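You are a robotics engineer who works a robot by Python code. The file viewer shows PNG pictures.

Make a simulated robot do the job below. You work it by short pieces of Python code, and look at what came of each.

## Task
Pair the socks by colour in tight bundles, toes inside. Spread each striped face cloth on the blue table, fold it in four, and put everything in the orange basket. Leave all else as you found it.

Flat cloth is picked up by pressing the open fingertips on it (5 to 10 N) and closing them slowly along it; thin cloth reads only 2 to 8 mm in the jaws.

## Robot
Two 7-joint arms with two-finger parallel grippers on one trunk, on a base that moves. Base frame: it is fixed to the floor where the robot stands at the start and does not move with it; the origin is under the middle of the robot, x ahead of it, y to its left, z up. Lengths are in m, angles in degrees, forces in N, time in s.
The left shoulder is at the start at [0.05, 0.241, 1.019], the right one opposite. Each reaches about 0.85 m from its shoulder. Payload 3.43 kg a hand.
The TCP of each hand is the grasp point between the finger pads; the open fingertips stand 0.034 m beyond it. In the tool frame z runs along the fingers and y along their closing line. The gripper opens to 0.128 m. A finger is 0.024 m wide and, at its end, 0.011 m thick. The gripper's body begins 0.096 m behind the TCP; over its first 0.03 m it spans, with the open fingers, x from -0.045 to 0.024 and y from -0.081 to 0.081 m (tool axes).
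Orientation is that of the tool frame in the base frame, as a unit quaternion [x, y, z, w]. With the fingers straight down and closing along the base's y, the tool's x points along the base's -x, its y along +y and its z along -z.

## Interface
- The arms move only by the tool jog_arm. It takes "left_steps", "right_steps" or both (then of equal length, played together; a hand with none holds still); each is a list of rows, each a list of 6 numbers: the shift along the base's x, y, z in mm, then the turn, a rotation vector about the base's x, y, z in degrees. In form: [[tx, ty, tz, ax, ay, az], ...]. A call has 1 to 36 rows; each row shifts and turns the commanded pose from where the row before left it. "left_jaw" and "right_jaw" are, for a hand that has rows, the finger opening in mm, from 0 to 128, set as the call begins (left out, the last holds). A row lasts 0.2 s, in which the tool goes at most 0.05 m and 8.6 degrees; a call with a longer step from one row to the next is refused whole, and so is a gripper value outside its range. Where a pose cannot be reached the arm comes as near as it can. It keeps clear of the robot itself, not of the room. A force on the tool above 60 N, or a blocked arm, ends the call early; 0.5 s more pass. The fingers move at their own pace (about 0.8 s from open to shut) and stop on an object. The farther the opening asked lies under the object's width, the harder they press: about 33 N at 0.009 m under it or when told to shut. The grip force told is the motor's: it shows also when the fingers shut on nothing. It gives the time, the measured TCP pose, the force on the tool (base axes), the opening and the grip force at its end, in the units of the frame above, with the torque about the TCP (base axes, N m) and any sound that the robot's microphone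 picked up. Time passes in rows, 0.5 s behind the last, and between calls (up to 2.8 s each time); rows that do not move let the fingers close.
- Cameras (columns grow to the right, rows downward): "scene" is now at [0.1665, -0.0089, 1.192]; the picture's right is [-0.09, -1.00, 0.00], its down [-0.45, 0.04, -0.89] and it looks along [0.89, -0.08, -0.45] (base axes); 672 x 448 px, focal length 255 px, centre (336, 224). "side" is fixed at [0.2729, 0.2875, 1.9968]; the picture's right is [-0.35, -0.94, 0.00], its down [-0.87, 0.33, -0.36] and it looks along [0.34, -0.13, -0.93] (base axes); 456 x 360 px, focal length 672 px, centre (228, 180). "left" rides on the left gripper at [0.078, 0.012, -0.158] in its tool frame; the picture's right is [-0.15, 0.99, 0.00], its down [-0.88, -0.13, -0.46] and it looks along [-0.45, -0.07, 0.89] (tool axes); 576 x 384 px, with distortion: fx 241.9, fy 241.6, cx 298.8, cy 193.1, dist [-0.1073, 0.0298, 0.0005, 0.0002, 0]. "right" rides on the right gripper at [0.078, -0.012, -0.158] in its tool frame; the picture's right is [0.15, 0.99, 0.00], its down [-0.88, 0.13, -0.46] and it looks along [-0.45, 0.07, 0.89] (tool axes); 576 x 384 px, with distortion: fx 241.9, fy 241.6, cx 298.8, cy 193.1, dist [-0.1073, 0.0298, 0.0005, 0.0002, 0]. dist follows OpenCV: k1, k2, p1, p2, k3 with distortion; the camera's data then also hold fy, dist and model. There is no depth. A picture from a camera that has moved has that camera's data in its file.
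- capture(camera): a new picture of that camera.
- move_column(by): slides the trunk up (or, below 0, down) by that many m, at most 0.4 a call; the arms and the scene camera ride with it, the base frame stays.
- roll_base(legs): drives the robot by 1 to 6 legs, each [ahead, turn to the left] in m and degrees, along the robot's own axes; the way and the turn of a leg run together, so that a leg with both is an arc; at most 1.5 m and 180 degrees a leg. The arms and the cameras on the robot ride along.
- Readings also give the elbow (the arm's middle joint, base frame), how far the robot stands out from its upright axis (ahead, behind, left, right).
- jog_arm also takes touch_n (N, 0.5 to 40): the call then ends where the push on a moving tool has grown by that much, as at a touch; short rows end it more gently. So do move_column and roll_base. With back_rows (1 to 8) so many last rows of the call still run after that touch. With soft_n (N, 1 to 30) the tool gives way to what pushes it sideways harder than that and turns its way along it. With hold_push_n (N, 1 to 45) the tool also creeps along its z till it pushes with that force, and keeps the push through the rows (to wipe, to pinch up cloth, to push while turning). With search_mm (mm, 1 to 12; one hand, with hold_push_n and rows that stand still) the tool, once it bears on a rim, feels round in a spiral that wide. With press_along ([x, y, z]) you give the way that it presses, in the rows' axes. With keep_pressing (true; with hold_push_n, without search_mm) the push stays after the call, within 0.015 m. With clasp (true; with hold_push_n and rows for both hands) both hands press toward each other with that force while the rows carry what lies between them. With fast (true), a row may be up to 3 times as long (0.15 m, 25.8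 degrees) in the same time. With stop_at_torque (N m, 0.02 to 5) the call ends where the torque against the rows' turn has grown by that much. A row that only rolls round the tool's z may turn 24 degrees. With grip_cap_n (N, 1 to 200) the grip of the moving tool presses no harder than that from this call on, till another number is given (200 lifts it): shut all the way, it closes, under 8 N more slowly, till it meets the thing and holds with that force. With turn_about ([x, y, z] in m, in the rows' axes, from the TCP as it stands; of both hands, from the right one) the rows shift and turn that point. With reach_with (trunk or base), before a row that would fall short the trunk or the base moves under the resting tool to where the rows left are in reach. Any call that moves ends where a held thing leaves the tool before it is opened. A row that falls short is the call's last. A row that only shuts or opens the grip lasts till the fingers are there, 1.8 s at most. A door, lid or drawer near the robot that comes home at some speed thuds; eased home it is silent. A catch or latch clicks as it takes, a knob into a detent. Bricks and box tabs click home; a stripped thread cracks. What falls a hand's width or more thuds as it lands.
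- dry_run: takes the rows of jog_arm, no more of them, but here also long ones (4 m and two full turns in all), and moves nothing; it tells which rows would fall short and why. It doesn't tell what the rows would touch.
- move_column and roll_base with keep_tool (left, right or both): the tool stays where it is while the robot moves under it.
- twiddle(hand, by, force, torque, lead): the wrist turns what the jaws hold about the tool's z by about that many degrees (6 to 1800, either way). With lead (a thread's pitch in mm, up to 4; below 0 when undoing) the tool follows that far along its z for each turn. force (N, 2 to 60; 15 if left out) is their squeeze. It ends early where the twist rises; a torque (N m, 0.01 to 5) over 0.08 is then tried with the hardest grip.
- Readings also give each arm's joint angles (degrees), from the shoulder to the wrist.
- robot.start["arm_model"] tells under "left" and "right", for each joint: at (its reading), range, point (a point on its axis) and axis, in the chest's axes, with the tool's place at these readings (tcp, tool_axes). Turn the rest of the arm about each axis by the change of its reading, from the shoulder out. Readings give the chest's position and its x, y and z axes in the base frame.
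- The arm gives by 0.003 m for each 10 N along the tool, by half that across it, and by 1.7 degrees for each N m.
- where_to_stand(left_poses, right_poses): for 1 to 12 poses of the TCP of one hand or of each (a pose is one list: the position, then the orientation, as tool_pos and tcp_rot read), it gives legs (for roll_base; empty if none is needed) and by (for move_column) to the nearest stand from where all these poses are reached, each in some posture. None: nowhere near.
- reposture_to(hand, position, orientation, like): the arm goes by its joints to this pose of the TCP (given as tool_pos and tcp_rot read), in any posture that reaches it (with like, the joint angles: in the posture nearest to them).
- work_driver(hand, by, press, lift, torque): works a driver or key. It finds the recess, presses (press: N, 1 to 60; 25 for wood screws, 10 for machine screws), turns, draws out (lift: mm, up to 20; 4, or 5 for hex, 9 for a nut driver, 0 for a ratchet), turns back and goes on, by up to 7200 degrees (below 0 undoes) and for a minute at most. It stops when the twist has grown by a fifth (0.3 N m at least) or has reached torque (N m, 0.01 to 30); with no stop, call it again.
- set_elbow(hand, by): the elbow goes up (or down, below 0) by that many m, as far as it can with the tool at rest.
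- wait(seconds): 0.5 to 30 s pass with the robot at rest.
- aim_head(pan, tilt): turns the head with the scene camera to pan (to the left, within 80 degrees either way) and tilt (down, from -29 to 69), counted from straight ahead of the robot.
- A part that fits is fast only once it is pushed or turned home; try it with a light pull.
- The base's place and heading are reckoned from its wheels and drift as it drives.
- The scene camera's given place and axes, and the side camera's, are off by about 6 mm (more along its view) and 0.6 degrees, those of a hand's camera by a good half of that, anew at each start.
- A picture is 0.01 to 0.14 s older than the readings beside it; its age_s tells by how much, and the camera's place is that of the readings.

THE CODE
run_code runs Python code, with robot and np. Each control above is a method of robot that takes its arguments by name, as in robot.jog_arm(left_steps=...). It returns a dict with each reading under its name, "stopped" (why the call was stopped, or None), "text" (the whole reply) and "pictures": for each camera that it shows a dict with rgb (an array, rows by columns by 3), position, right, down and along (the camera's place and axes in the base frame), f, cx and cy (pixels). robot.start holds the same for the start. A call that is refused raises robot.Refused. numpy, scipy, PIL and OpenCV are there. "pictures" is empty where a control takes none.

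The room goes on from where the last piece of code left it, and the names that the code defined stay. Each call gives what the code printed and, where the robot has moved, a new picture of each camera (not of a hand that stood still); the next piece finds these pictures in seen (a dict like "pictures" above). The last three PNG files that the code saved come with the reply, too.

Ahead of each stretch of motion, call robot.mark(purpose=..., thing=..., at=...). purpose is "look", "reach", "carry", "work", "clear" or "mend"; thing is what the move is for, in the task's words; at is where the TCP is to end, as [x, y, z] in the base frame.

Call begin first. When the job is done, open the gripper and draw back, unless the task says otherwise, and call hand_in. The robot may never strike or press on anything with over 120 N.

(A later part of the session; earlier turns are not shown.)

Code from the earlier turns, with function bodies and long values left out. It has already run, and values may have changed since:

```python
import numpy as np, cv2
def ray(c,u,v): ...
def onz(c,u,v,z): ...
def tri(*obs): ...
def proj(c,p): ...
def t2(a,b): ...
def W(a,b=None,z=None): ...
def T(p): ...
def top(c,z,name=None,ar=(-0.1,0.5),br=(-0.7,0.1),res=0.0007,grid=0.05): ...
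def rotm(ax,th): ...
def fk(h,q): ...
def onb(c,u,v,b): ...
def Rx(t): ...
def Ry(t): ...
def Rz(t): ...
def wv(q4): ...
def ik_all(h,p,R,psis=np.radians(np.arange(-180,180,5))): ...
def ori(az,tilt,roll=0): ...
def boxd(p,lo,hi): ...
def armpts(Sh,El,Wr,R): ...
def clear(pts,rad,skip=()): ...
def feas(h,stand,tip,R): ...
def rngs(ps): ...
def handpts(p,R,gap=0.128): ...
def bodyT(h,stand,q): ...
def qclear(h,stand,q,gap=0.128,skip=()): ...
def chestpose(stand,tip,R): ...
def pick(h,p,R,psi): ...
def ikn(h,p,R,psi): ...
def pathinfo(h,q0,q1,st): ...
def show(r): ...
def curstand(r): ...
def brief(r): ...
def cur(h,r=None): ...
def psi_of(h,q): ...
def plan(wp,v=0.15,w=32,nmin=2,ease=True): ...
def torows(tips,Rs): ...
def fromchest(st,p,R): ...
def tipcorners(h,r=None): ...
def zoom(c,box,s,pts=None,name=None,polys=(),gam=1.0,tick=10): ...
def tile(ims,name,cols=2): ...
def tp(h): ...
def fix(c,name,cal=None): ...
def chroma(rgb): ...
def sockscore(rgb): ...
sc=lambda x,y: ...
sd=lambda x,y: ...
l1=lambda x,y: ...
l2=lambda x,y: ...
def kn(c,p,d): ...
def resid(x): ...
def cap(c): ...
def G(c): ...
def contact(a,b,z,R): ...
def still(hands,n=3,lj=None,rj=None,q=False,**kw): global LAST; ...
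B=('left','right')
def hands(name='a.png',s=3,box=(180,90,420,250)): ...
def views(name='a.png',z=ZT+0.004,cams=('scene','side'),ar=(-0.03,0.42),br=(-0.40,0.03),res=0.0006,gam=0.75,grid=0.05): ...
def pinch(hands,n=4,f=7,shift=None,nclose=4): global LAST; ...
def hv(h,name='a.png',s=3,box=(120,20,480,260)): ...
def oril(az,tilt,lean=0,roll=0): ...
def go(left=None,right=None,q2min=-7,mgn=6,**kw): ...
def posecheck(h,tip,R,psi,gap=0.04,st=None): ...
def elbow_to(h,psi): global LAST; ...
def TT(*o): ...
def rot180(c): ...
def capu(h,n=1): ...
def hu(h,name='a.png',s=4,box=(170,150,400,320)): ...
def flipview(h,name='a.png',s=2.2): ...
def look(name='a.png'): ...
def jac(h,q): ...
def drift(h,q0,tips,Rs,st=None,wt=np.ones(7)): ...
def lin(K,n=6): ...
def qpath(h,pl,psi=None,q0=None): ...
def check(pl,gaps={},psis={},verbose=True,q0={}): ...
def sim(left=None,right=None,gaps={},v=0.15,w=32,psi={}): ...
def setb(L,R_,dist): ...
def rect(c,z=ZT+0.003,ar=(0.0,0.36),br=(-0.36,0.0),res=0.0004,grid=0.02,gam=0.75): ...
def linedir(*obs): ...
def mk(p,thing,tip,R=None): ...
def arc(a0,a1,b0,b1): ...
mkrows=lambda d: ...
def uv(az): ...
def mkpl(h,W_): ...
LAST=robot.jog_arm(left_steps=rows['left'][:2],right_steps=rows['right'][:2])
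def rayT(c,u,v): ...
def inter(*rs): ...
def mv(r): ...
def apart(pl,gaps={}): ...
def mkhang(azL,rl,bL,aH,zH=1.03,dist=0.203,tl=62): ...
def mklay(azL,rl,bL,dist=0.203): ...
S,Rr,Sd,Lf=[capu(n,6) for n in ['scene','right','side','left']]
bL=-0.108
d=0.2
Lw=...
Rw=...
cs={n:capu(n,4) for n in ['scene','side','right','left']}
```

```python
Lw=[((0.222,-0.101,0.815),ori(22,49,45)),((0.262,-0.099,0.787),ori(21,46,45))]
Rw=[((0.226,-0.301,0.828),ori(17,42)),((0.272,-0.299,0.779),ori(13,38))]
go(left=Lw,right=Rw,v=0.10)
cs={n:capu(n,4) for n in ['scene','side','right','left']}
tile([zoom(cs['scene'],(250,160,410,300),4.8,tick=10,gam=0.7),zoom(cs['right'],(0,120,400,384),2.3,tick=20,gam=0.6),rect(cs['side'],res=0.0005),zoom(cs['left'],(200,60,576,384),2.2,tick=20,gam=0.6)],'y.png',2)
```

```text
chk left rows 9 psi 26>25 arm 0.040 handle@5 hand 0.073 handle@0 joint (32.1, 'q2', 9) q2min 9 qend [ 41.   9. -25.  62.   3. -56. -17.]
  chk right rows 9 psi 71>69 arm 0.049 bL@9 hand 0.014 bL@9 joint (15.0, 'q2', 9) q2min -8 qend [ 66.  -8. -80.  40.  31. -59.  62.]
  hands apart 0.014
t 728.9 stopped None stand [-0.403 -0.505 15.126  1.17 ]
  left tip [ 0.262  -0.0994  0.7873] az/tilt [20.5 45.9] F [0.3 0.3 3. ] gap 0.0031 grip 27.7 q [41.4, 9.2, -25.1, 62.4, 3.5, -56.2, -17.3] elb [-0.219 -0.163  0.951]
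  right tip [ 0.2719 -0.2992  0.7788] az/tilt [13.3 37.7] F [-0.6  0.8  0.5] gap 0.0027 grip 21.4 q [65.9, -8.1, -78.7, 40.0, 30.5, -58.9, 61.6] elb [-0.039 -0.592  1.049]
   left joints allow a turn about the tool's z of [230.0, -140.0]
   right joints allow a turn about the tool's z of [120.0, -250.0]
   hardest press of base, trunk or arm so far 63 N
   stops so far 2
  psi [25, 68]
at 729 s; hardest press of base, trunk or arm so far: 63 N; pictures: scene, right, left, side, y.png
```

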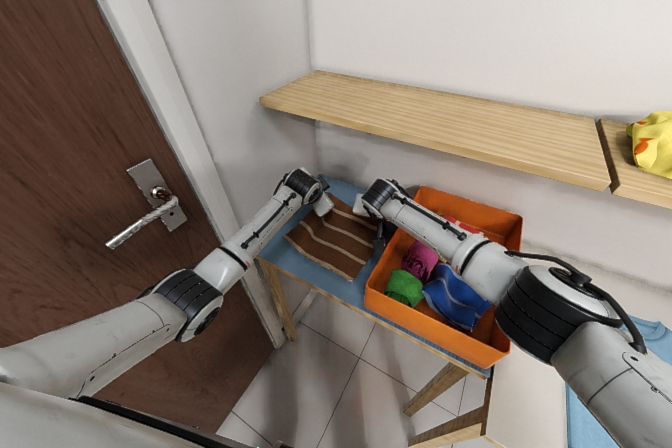

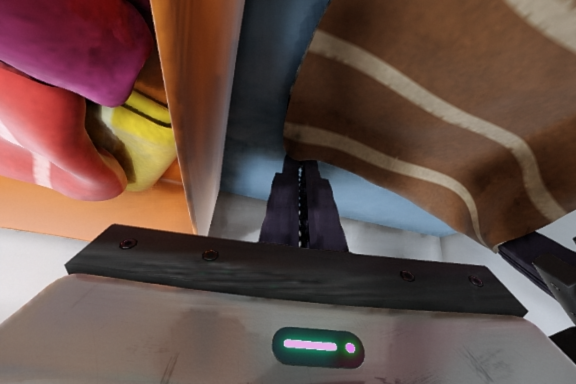

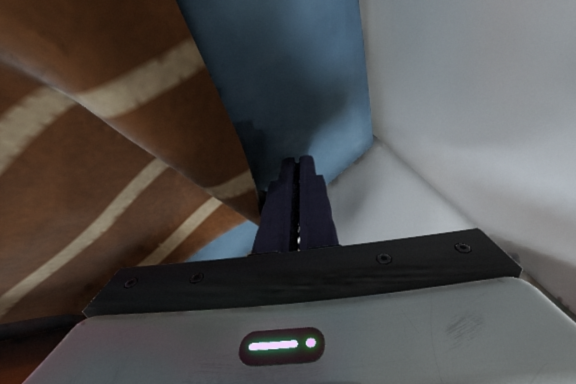

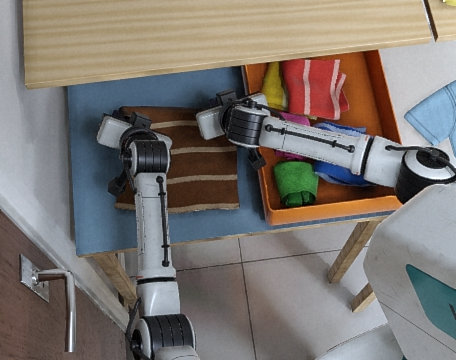

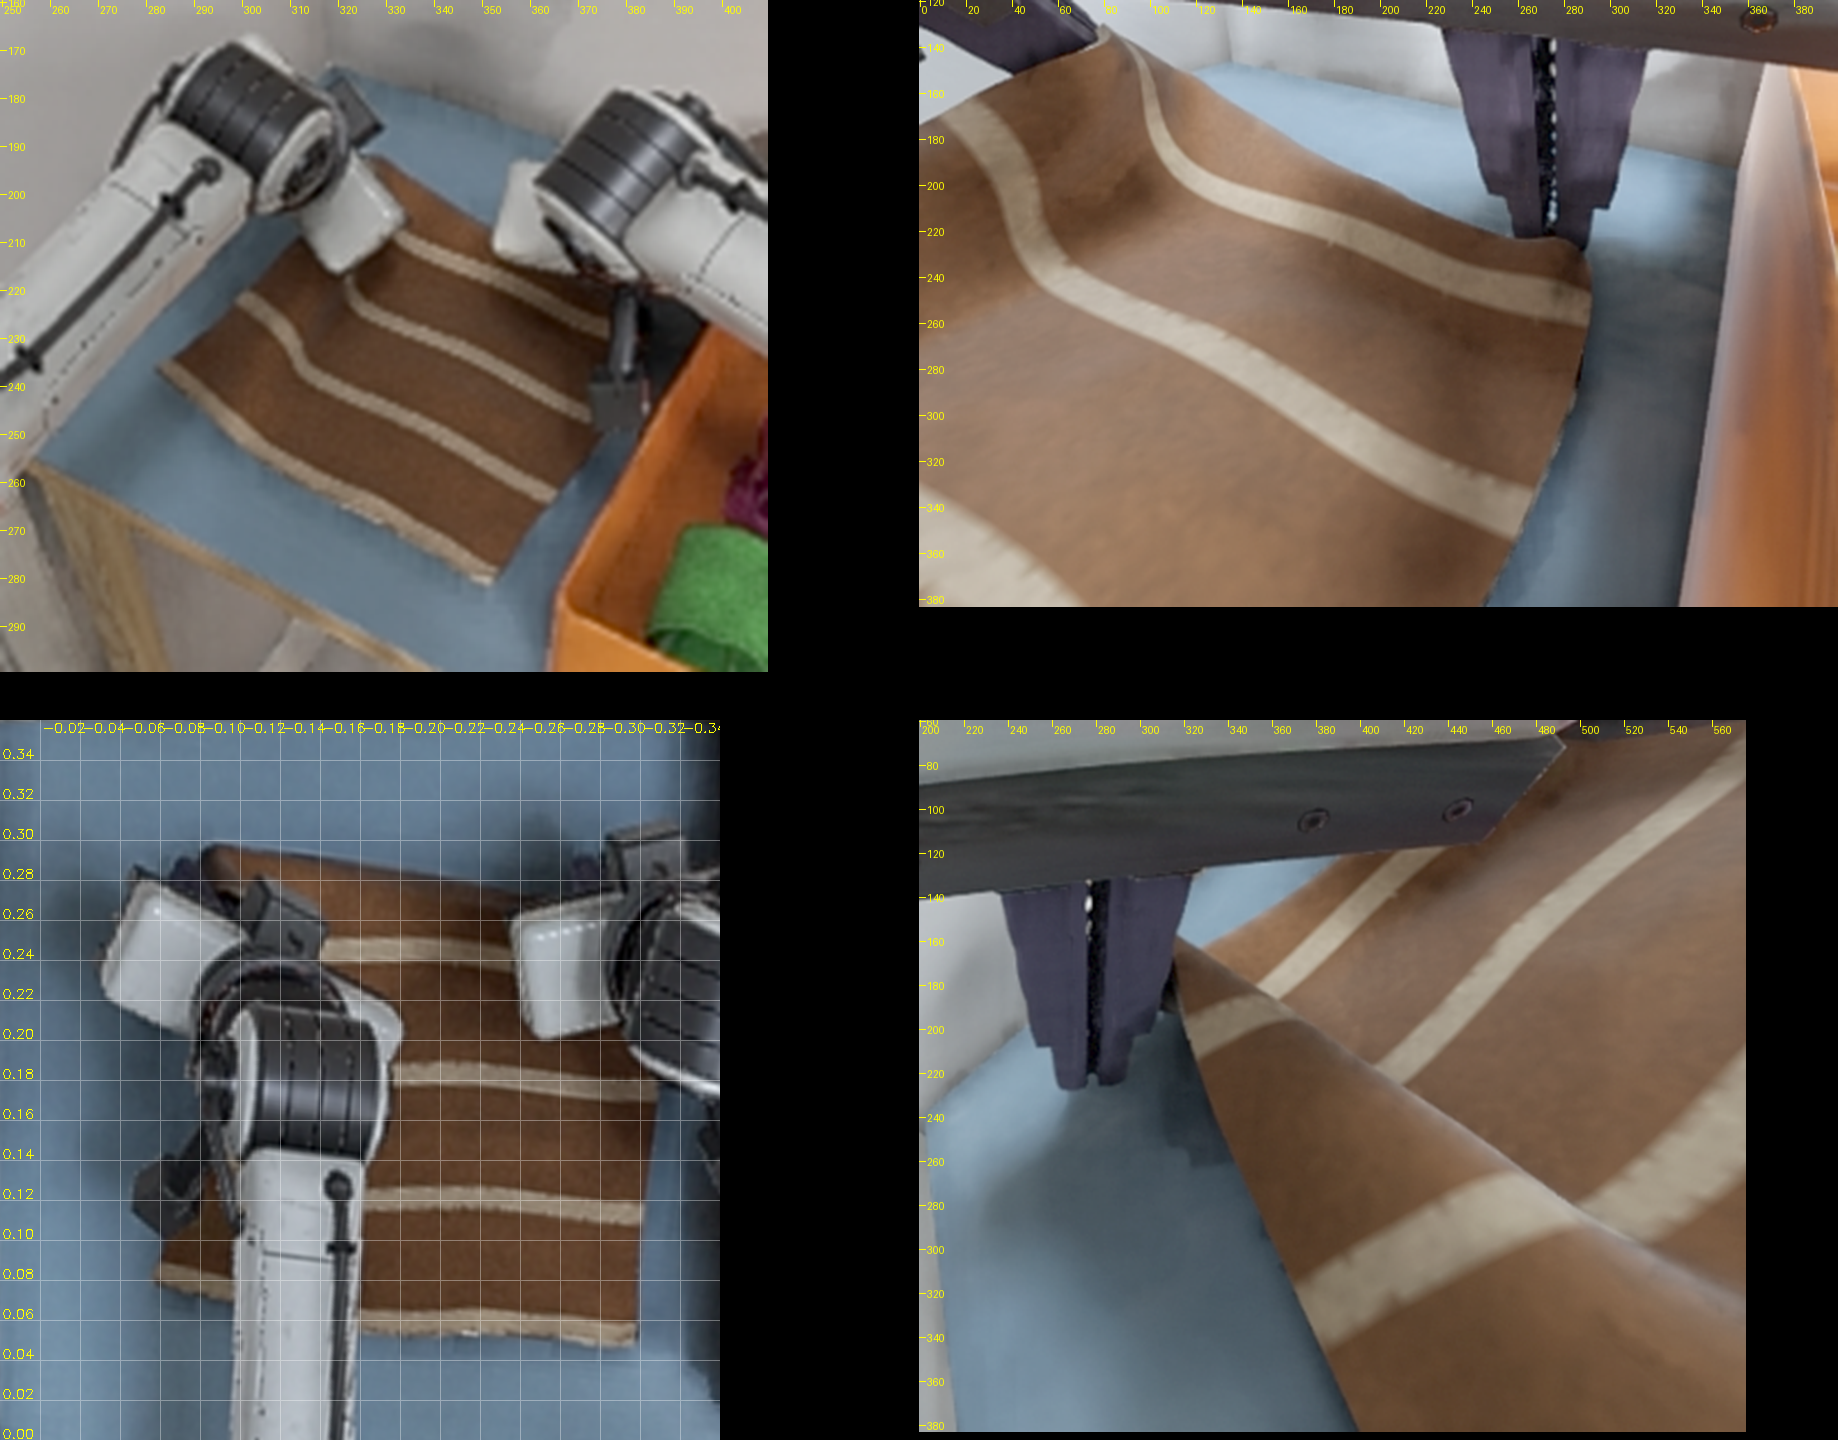

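```python
Lw=[((0.262,-0.078,0.787),ori(22,46,40)),((0.256,-0.060,0.795),ori(23,46,32)),((0.225,-0.062,0.83),ori(23,47,20)),((0.15,-0.075,0.835),ori(21,49,8)),((0.09,-0.083,0.82),ori(19,50,0))]
Rw=[((0.273,-0.298,0.79),ori(13,38)),((0.272,-0.297,0.812),ori(13,38)),((0.24,-0.298,0.84),ori(11,37)),((0.15,-0.303,0.84),ori(7,34)),((0.07,-0.307,0.82),ori(3,32))]
go(left=Lw,right=Rw,lj=26,rj=26,v=0.13,dry=True);
```

```text
left q2 min 9.2 margins [ 73.  32. 122.  32. 160.  44. 155.]
  chk left rows 12 psi 25>14 arm 0.030 handle@3 hand 0.034 wall@3 joint (32.1, 'q4', 12) q2min 9 qend [  7.  12.  -4. 112.   3. -69.  12.]
  chk right rows 12 psi 68>62 arm 0.028 shelf@4 hand 0.014 bL@0 joint (15.0, 'q2', 0) q2min -8 qend [ 61.  -4. -81.  84.  27. -99.  91.]
  hands apart 0.016
  dry: every row is in reach
at 729 s; hardest press of base, trunk or arm so far: 63 N; pictures: scene, side
```

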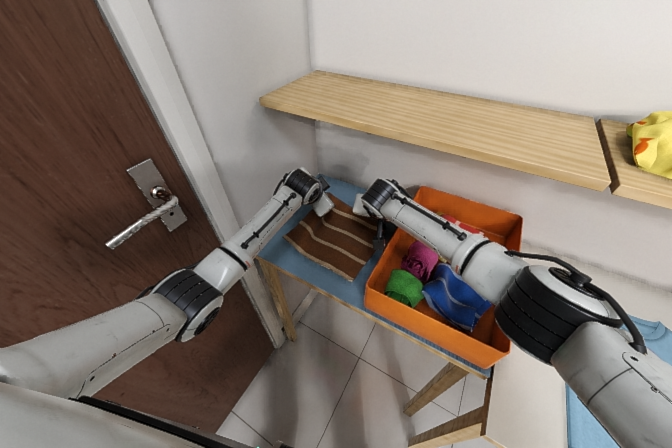

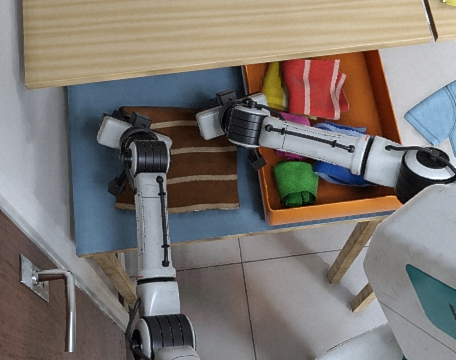

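```python
mk('clear','brown face cloth',*Lw[2])
still(B,2,lj=26,rj=24,q=True)
go(left=Lw[:3],right=Rw[:3],v=0.08,quiet=True);brief(LAST)
cs={n:capu(n,4) for n in ['scene','side','right','left']}
tile([zoom(cs['scene'],(250,160,410,300),4.8,tick=10,gam=0.7),zoom(cs['right'],(0,120,400,384),2.3,tick=20,gam=0.6),rect(cs['side'],res=0.0005),zoom(cs['left'],(200,100,576,384),2.2,tick=20,gam=0.6)],'y.png',2)
```

```text
t 731.9 stopped None stand [-0.403 -0.506 15.12   1.17 ]
  left tip [ 0.2245 -0.0617  0.8293] az/tilt [23.4 47. ] F [-0.3  1.7  1.1] gap 0.0258 grip 0.1 q [35.2, 10.0, -14.1, 77.3, 1.0, -65.3, 0.9] elb [-0.245 -0.162  0.931]
  right tip [ 0.2408 -0.2986  0.8407] az/tilt [10.8 37.2] F [ 1.8  1.3 -1.2] gap 0.0238 grip 0.2 q [69.9, -3.6, -78.6, 56.8, 32.2, -73.4, 68.0] elb [-0.021 -0.611  1.068]
   left joints allow a turn about the tool's z of [260.0, -110.0]
   right joints allow a turn about the tool's z of [120.0, -260.0]
   hardest press of base, trunk or arm so far 63 N
   stops so far 2
at 732 s; hardest press of base, trunk or arm so far: 63 N; pictures: scene, right, left, side, y.png
```

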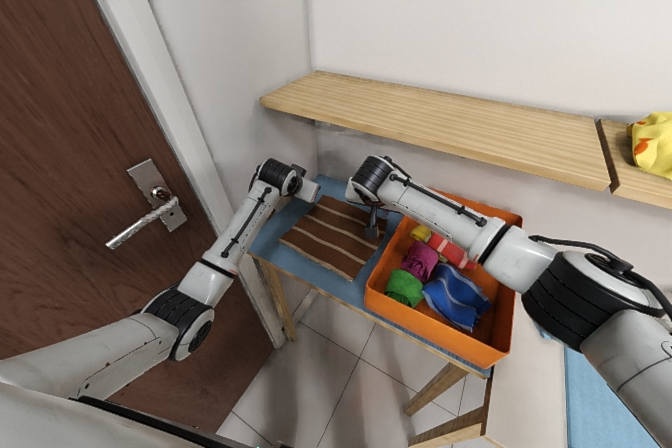

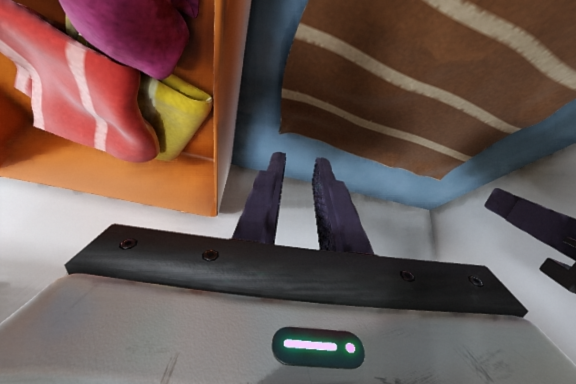

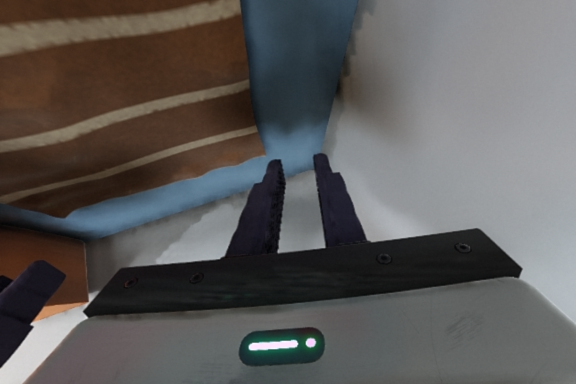

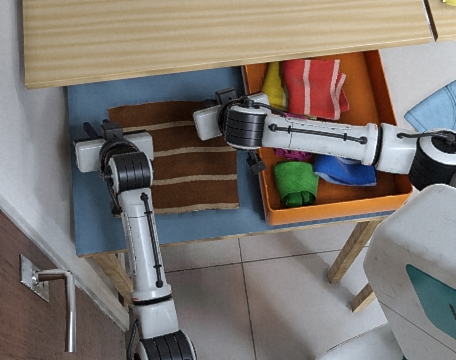

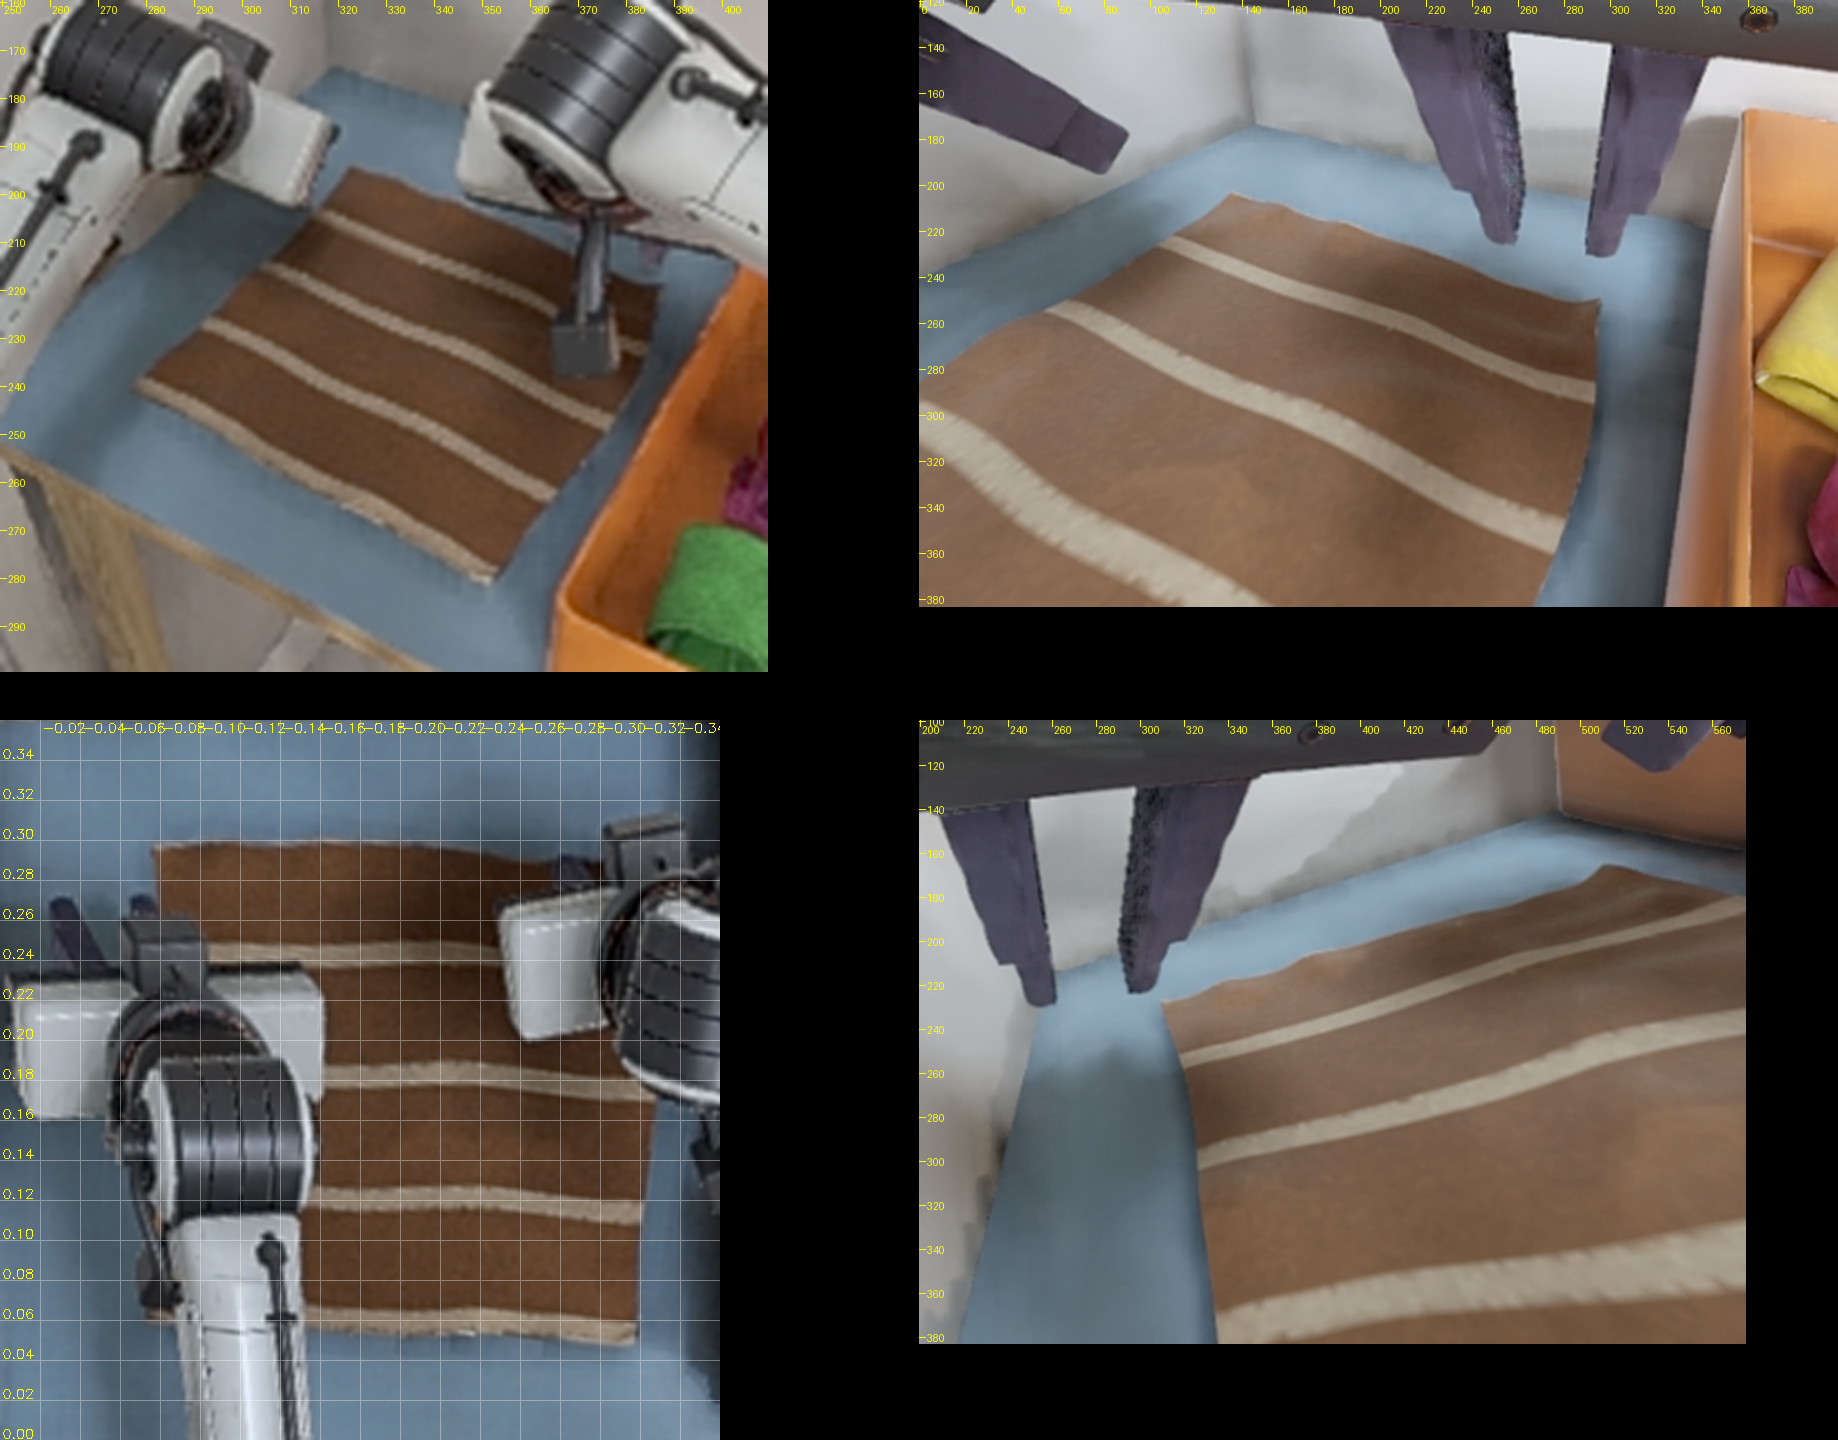

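```python
CL=np.array([0.058,-0.073,0.7635]);CR=np.array([0.047,-0.317,0.7635])
RL=ori(17,48);RR=ori(4,33)
pL=contact(0.058+0.011,-0.073-0.007,0.7635,RL);pR=contact(0.047+0.011,-0.317+0.006,0.7635,RR);print(pL,pR)
Lw=[((0.15,-0.072,0.832),ori(21,48,8)),(pL+np.array([0.003,0,0.035]),RL)]
Rw=[((0.15,-0.304,0.838),ori(7,35)),(pR+np.array([0.003,0,0.035]),RR)]
pl=sim(Lw+[(pL,RL)],Rw+[(pR,RR)],gaps={'left':30,'right':28},v=0.15);wst=check(pl,{'left':30,'right':28},verbose=False)
if min(wst.values())>0.008:
    mk('reach','brown face cloth',pL,RL)
    go(left=Lw,right=Rw,lj=30,rj=28,v=0.15,quiet=True);brief(LAST)
    cs={n:capu(n,4) for n in ['side','right','left']}
    tile([zoom(cs['left'],(180,160,420,340),3.5,tick=20,gam=0.7,pts=[W(CL)]),zoom(cs['right'],(160,160,400,340),3.5,tick=20,gam=0.7,pts=[W(CR)]),rect(cs['left'],z=0.763,ar=(0.02,0.14),br=(-0.16,-0.04),res=0.0002),rect(cs['right'],z=0.763,ar=(0.02,0.14),br=(-0.36,-0.24),res=0.0002)],'y.png',2)
```

```text
[ 0.0757 -0.0779  0.7713] [ 0.0668 -0.3104  0.7692]
  chk left rows 9 psi 17>16 arm 0.032 handle@7 hand 0.037 wall@0 joint (32.5, 'q4', 7) q2min 10 qend [  3.  13.  -3. 108.   7. -62.   9.]
  chk right rows 9 psi 69>64 arm 0.038 shelf@0 hand 0.014 bL@9 joint (18.4, 'q6', 7) q2min -4 qend [ 57.  -4. -86.  81.  24. -93.  94.]
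  hands apart 0.038
t 733.7 stopped None stand [-0.403 -0.505 15.12   1.17 ]
  left tip [ 0.0799 -0.078   0.8071] az/tilt [17.1 48. ] F [0.4 3.3 3.3] gap 0.0299 grip 0.0 q [6.2, 13.6, -2.5, 111.5, 7.5, -69.1, 9.1] elb [-0.386 -0.176  0.872]
  right tip [ 0.0688 -0.3094  0.8044] az/tilt [ 4.1 33.2] F [ 2.5 -0.2 -1.3] gap 0.0279 grip 0.0 q [59.7, -3.4, -83.3, 84.5, 25.7, -97.0, 92.7] elb [-0.044 -0.619  1.016]
   left joints allow a turn about the tool's z of [290.0, -40.0]
   right joints allow a turn about the tool's z of [110.0, -290.0]
   hardest press of base, trunk or arm so far 63 N
   stops so far 2
at 734 s; hardest press of base, trunk or arm so far: 63 N; pictures: scene, right, left, side, y.png
```

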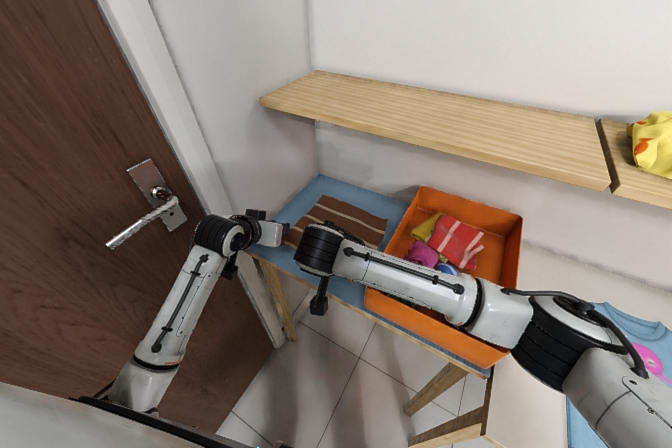

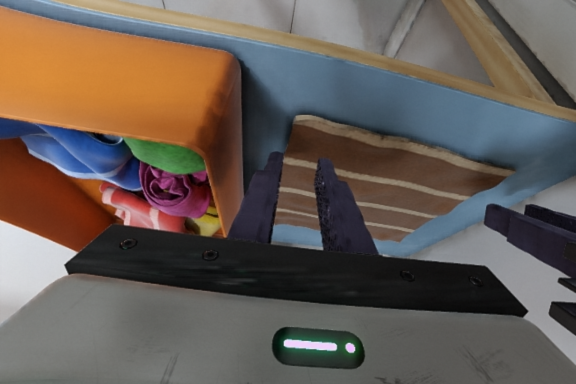

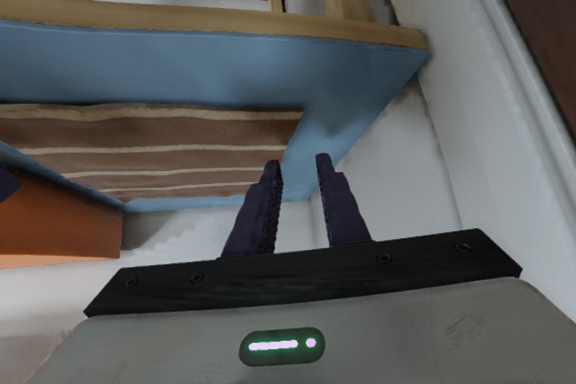

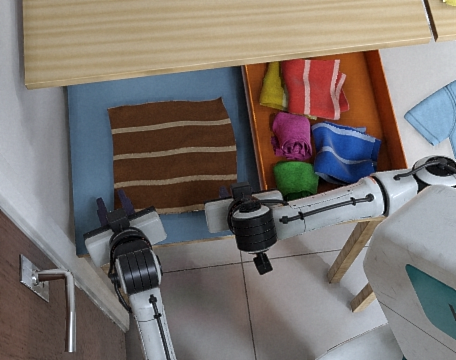

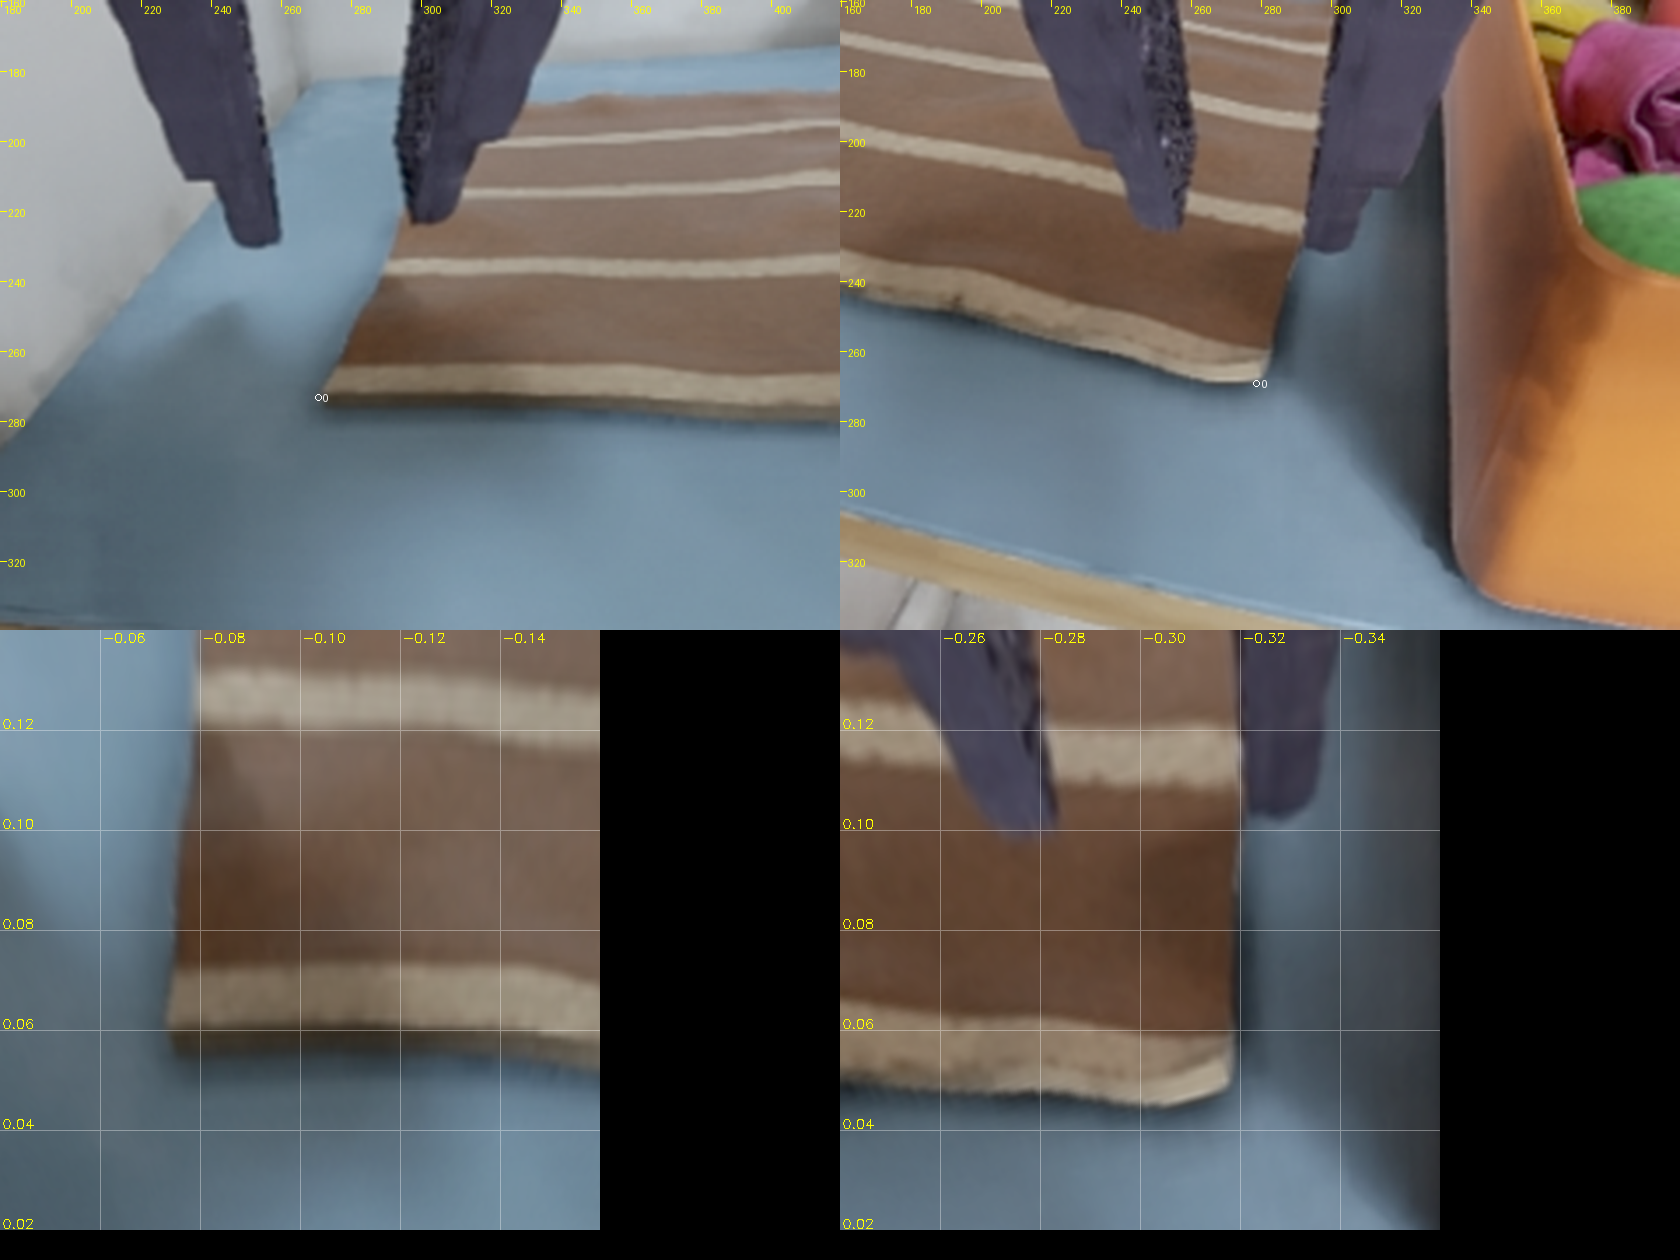

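```python
pL=contact(0.0685,-0.081,0.7635,RL);pR=contact(0.059,-0.312,0.7635,RR)
go(left=[(pL,RL)],right=[(pR,RR)],v=0.08,quiet=True)
pinch(B,n=3,f=7,shift={'left':-0.011*RL[:,1],'right':0.011*RR[:,1]},nclose=6)
cs={n:capu(n,3) for n in ['left','right']}
tile([zoom(cs['left'],(180,160,420,300),3.5,tick=20,gam=0.8),zoom(cs['right'],(160,160,400,300),3.5,tick=20,gam=0.8)],'y.png',2)
```

```text
pressed [('left', array([ 0.0751, -0.0789,  0.7714]), 6.1), ('right', array([ 0.0684, -0.3115,  0.769 ]), 7.7)]
t 737.3 stopped None stand [-0.404 -0.506 15.126  1.169]
  left tip [ 0.0781 -0.0898  0.7718] az/tilt [16.5 48.4] F [-1.1  4.   7. ] gap 0.002 grip 30.1 q [2.9, 11.7, -3.5, 108.3, 5.1, -62.2, 9.8] elb [-0.4   -0.191  0.866]
  right tip [ 0.0672 -0.2999  0.7691] az/tilt [ 4.2 33.2] F [1.8 1.1 6.6] gap 0.0024 grip 32.8 q [57.6, -5.4, -86.1, 78.6, 24.0, -92.1, 93.4] elb [-0.054 -0.61   1.005]
   left joints allow a turn about the tool's z of [290.0, -30.0]
   right joints allow a turn about the tool's z of [100.0, -270.0]
   hardest press of base, trunk or arm so far 63 N
   stops so far 2
at 737 s; hardest press of base, trunk or arm so far: 63 N; pictures: scene, right, left, side, y.png
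```

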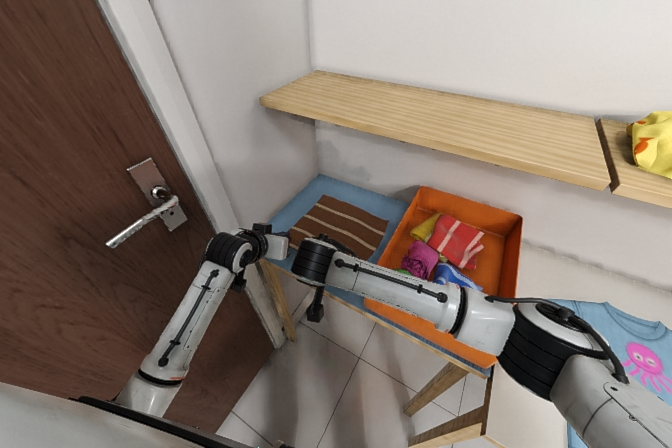

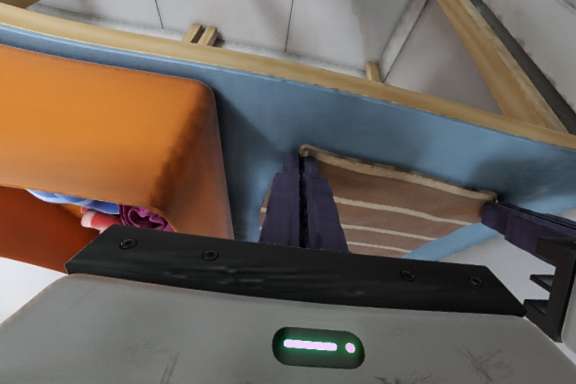

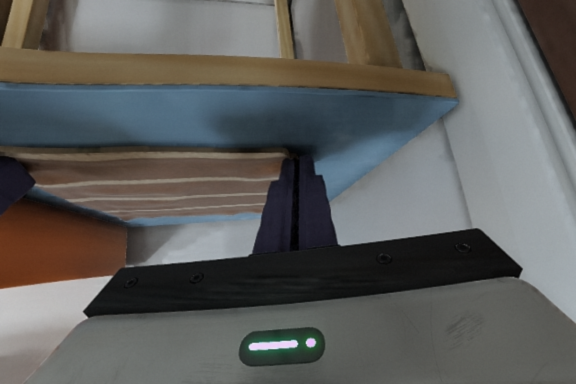

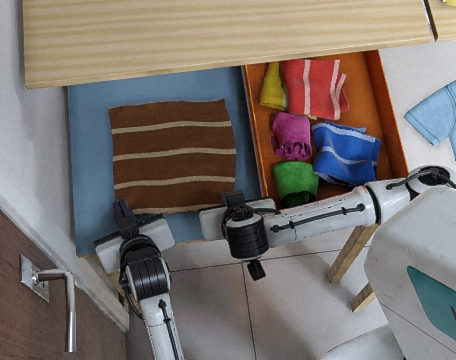

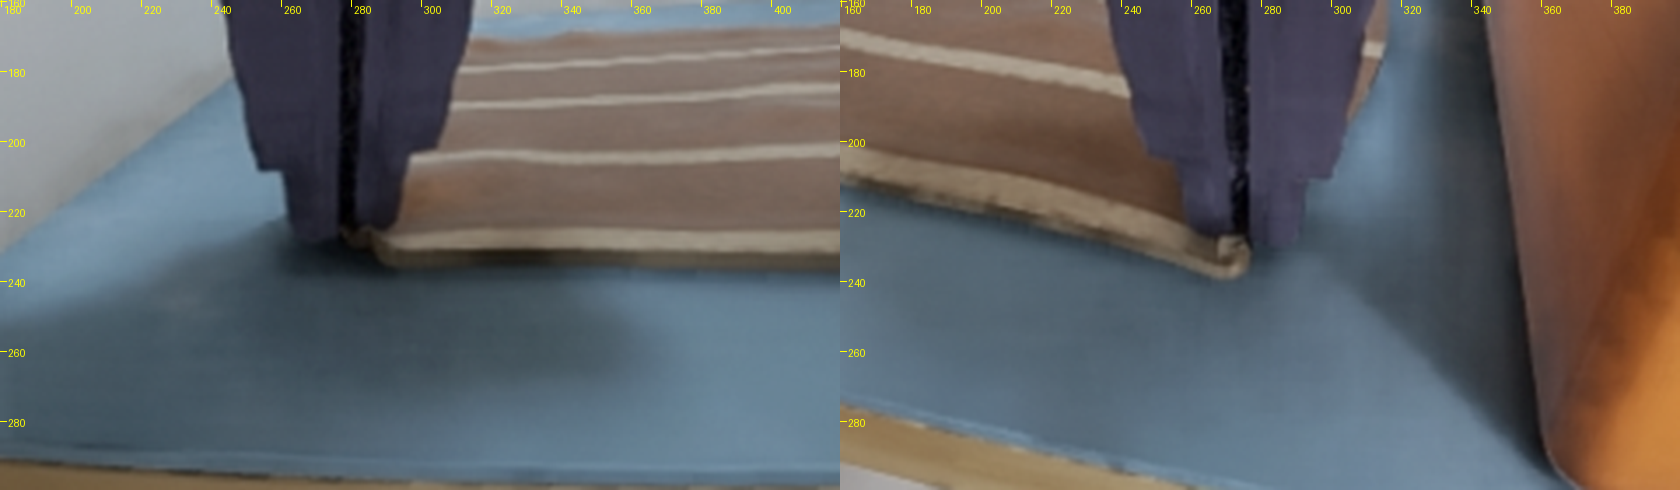

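```python
Lp=[(0.08,-0.092,0.82),(0.083,-0.099,0.92),(0.085,-0.102,1.035)]
Rp=setb(Lp,[(0.072,0,0.818),(0.08,0,0.92),(0.085,0,1.035)],0.209)
Lw=list(zip(Lp,[ori(18,48),ori(21,52),ori(22,57)]));Rw=list(zip(Rp,[ori(7,35),ori(17,44),ori(24,55)]))
pl=sim(Lw,Rw)
mk('work','brown face cloth',*Lw[-1])
go(left=Lw[:1],right=Rw[:1],v=0.08,quiet=True);brief(LAST)
cs={n:capu(n,3) for n in ['left','right']}
tile([zoom(cs['left'],(180,160,420,300),3.5,tick=20,gam=0.8),zoom(cs['right'],(160,160,400,300),3.5,tick=20,gam=0.8)],'y.png',2)
```

```text
chk left rows 10 psi 14>10 arm 0.047 handle@2 hand 0.017 handle@4 joint (12.9, 'q6', 10) q2min 9 qend [  31.    9.   -6.  128.   -1. -102.   13.]
  chk right rows 10 psi 64>74 arm 0.066 bF@0 hand 0.028 bF@0 joint (12.2, 'q6', 9) q2min -5 qend [  79.    7.  -77.  113.   27. -103.   80.]
  hands apart 0.019
t 738.7 stopped None stand [-0.403 -0.505 15.12   1.169]
  left tip [ 0.0803 -0.0917  0.8178] az/tilt [18.  47.7] F [-0.   1.4  1.8] gap 0.002 grip 29.9 q [7.0, 11.4, -3.6, 113.7, 4.4, -72.6, 10.7] elb [-0.379 -0.187  0.869]
  right tip [ 0.0728 -0.3019  0.8141] az/tilt [ 6.7 34.5] F [-0.5  0.8 -2. ] gap 0.0024 grip 32.9 q [60.9, -3.5, -83.5, 85.0, 25.6, -96.3, 90.2] elb [-0.041 -0.617  1.021]
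   left joints allow a turn about the tool's z of [290.0, -30.0]
   right joints allow a turn about the tool's z of [110.0, -290.0]
   hardest press of base, trunk or arm so far 63 N
   stops so far 2
at 739 s; hardest press of base, trunk or arm so far: 63 N; pictures: scene, right, left, side, y.png
```

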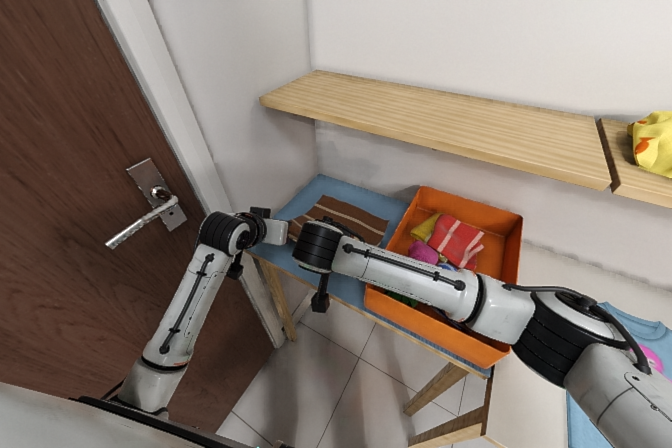

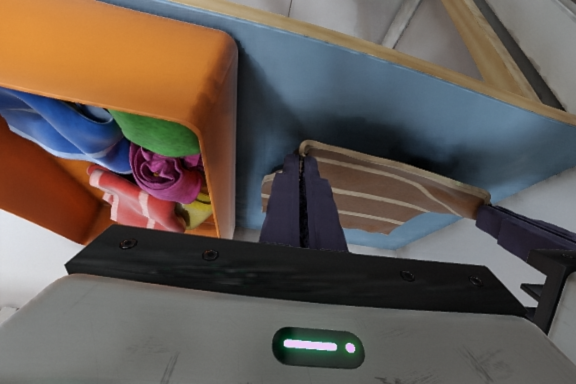

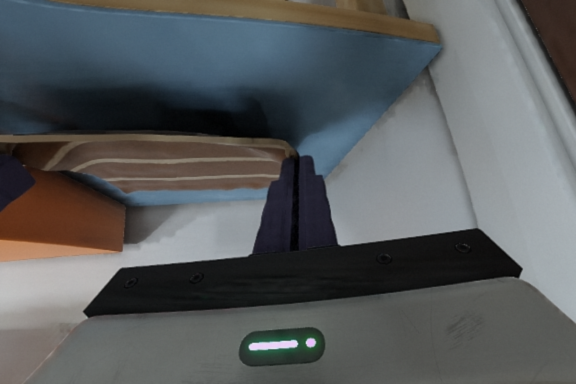

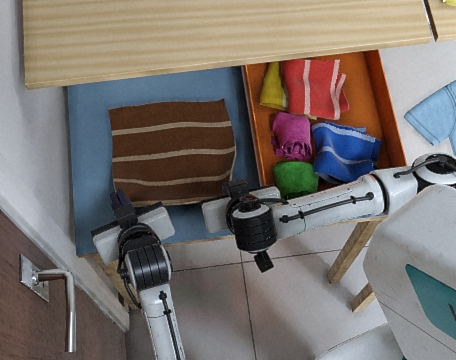

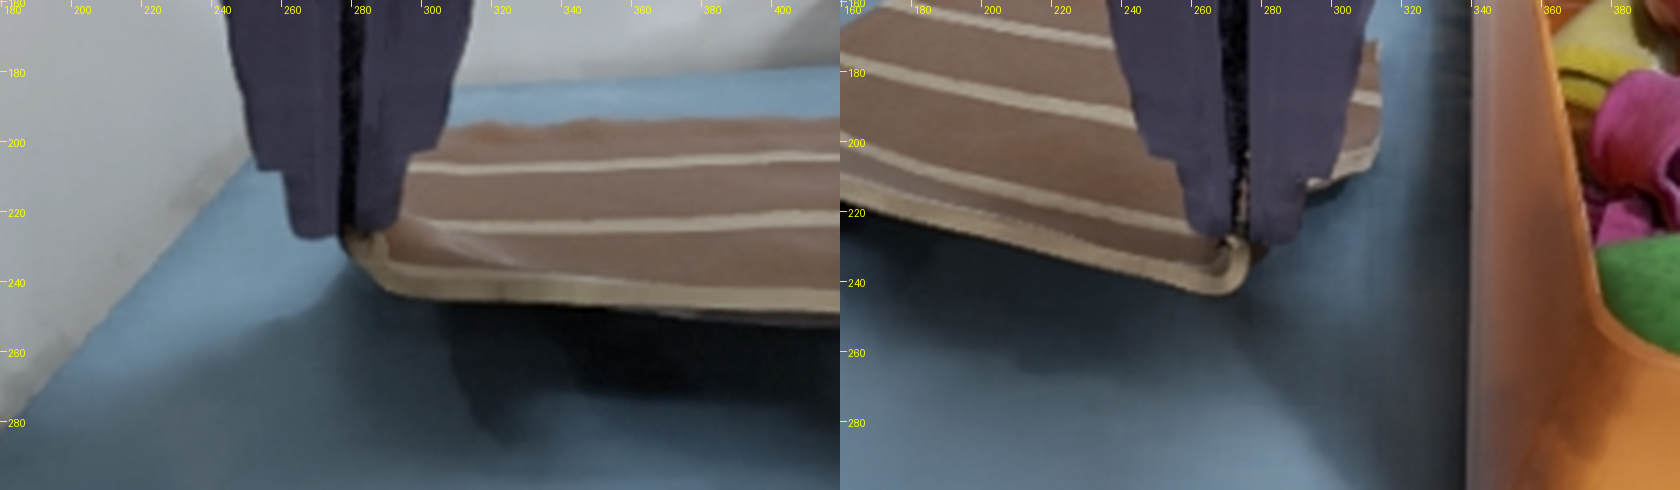

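```python
Lp=[(0.084,-0.103,0.92),(0.083,-0.104,1.04)]
Rp=setb(Lp,[(0.08,0,0.92),(0.083,0,1.04)],0.209)
Lw=list(zip(Lp,[ori(22,52),ori(22,57)]));Rw=list(zip(Rp,[ori(18,45),ori(25,55)]))
go(left=Lw,right=Rw,v=0.15,hold=1)
cs={n:capu(n,4) for n in ['scene','side','right','left']}
tile([zoom(cs['scene'],(220,120,400,290),4.4,tick=10,gam=0.7),zoom(cs['right'],(0,120,400,384),2.3,tick=20,gam=0.6),zoom(cs['side'],(90,90,280,240),4.6,tick=10,gam=0.7),zoom(cs['left'],(200,120,576,384),2.2,tick=20,gam=0.6)],'y.png',2)
```

```text
chk left rows 9 psi 13>10 arm 0.046 handle@0 hand 0.023 handle@3 joint (11.5, 'q6', 9) q2min 8 qend [  31.    8.   -6.  129.   -1. -103.   12.]
  chk right rows 9 psi 64>73 arm 0.090 shelf@9 hand 0.034 bL@2 joint (11.9, 'q6', 9) q2min -3 qend [  78.    8.  -75.  114.   28. -103.   79.]
  hands apart 0.020
t 740.9 stopped None stand [-0.403 -0.506 15.12   1.168]
  left tip [ 0.0828 -0.1043  1.0399] az/tilt [22.1 56.3] F [-0.   2.3  0.7] gap 0.0014 grip 27.8 q [32.1, 7.7, -5.7, 128.4, -0.9, -104.5, 12.0] elb [-0.254 -0.175  0.918]
  right tip [ 0.0825 -0.313   1.0408] az/tilt [25.2 55.1] F [ 0.6  2.4 -2.7] gap 0.0024 grip 32.8 q [79.1, 7.8, -75.7, 114.6, 28.3, -102.8, 79.4] elb [ 0.009 -0.668  1.114]
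   left joints allow a turn about the tool's z of [250.0, -70.0]
   right joints allow a turn about the tool's z of [140.0, -300.0]
   hardest press of base, trunk or arm so far 63 N
   stops so far 2
  psi [10, 74]
at 744 s; hardest press of base, trunk or arm so far: 63 N; pictures: scene, right, left, side, y.png
```

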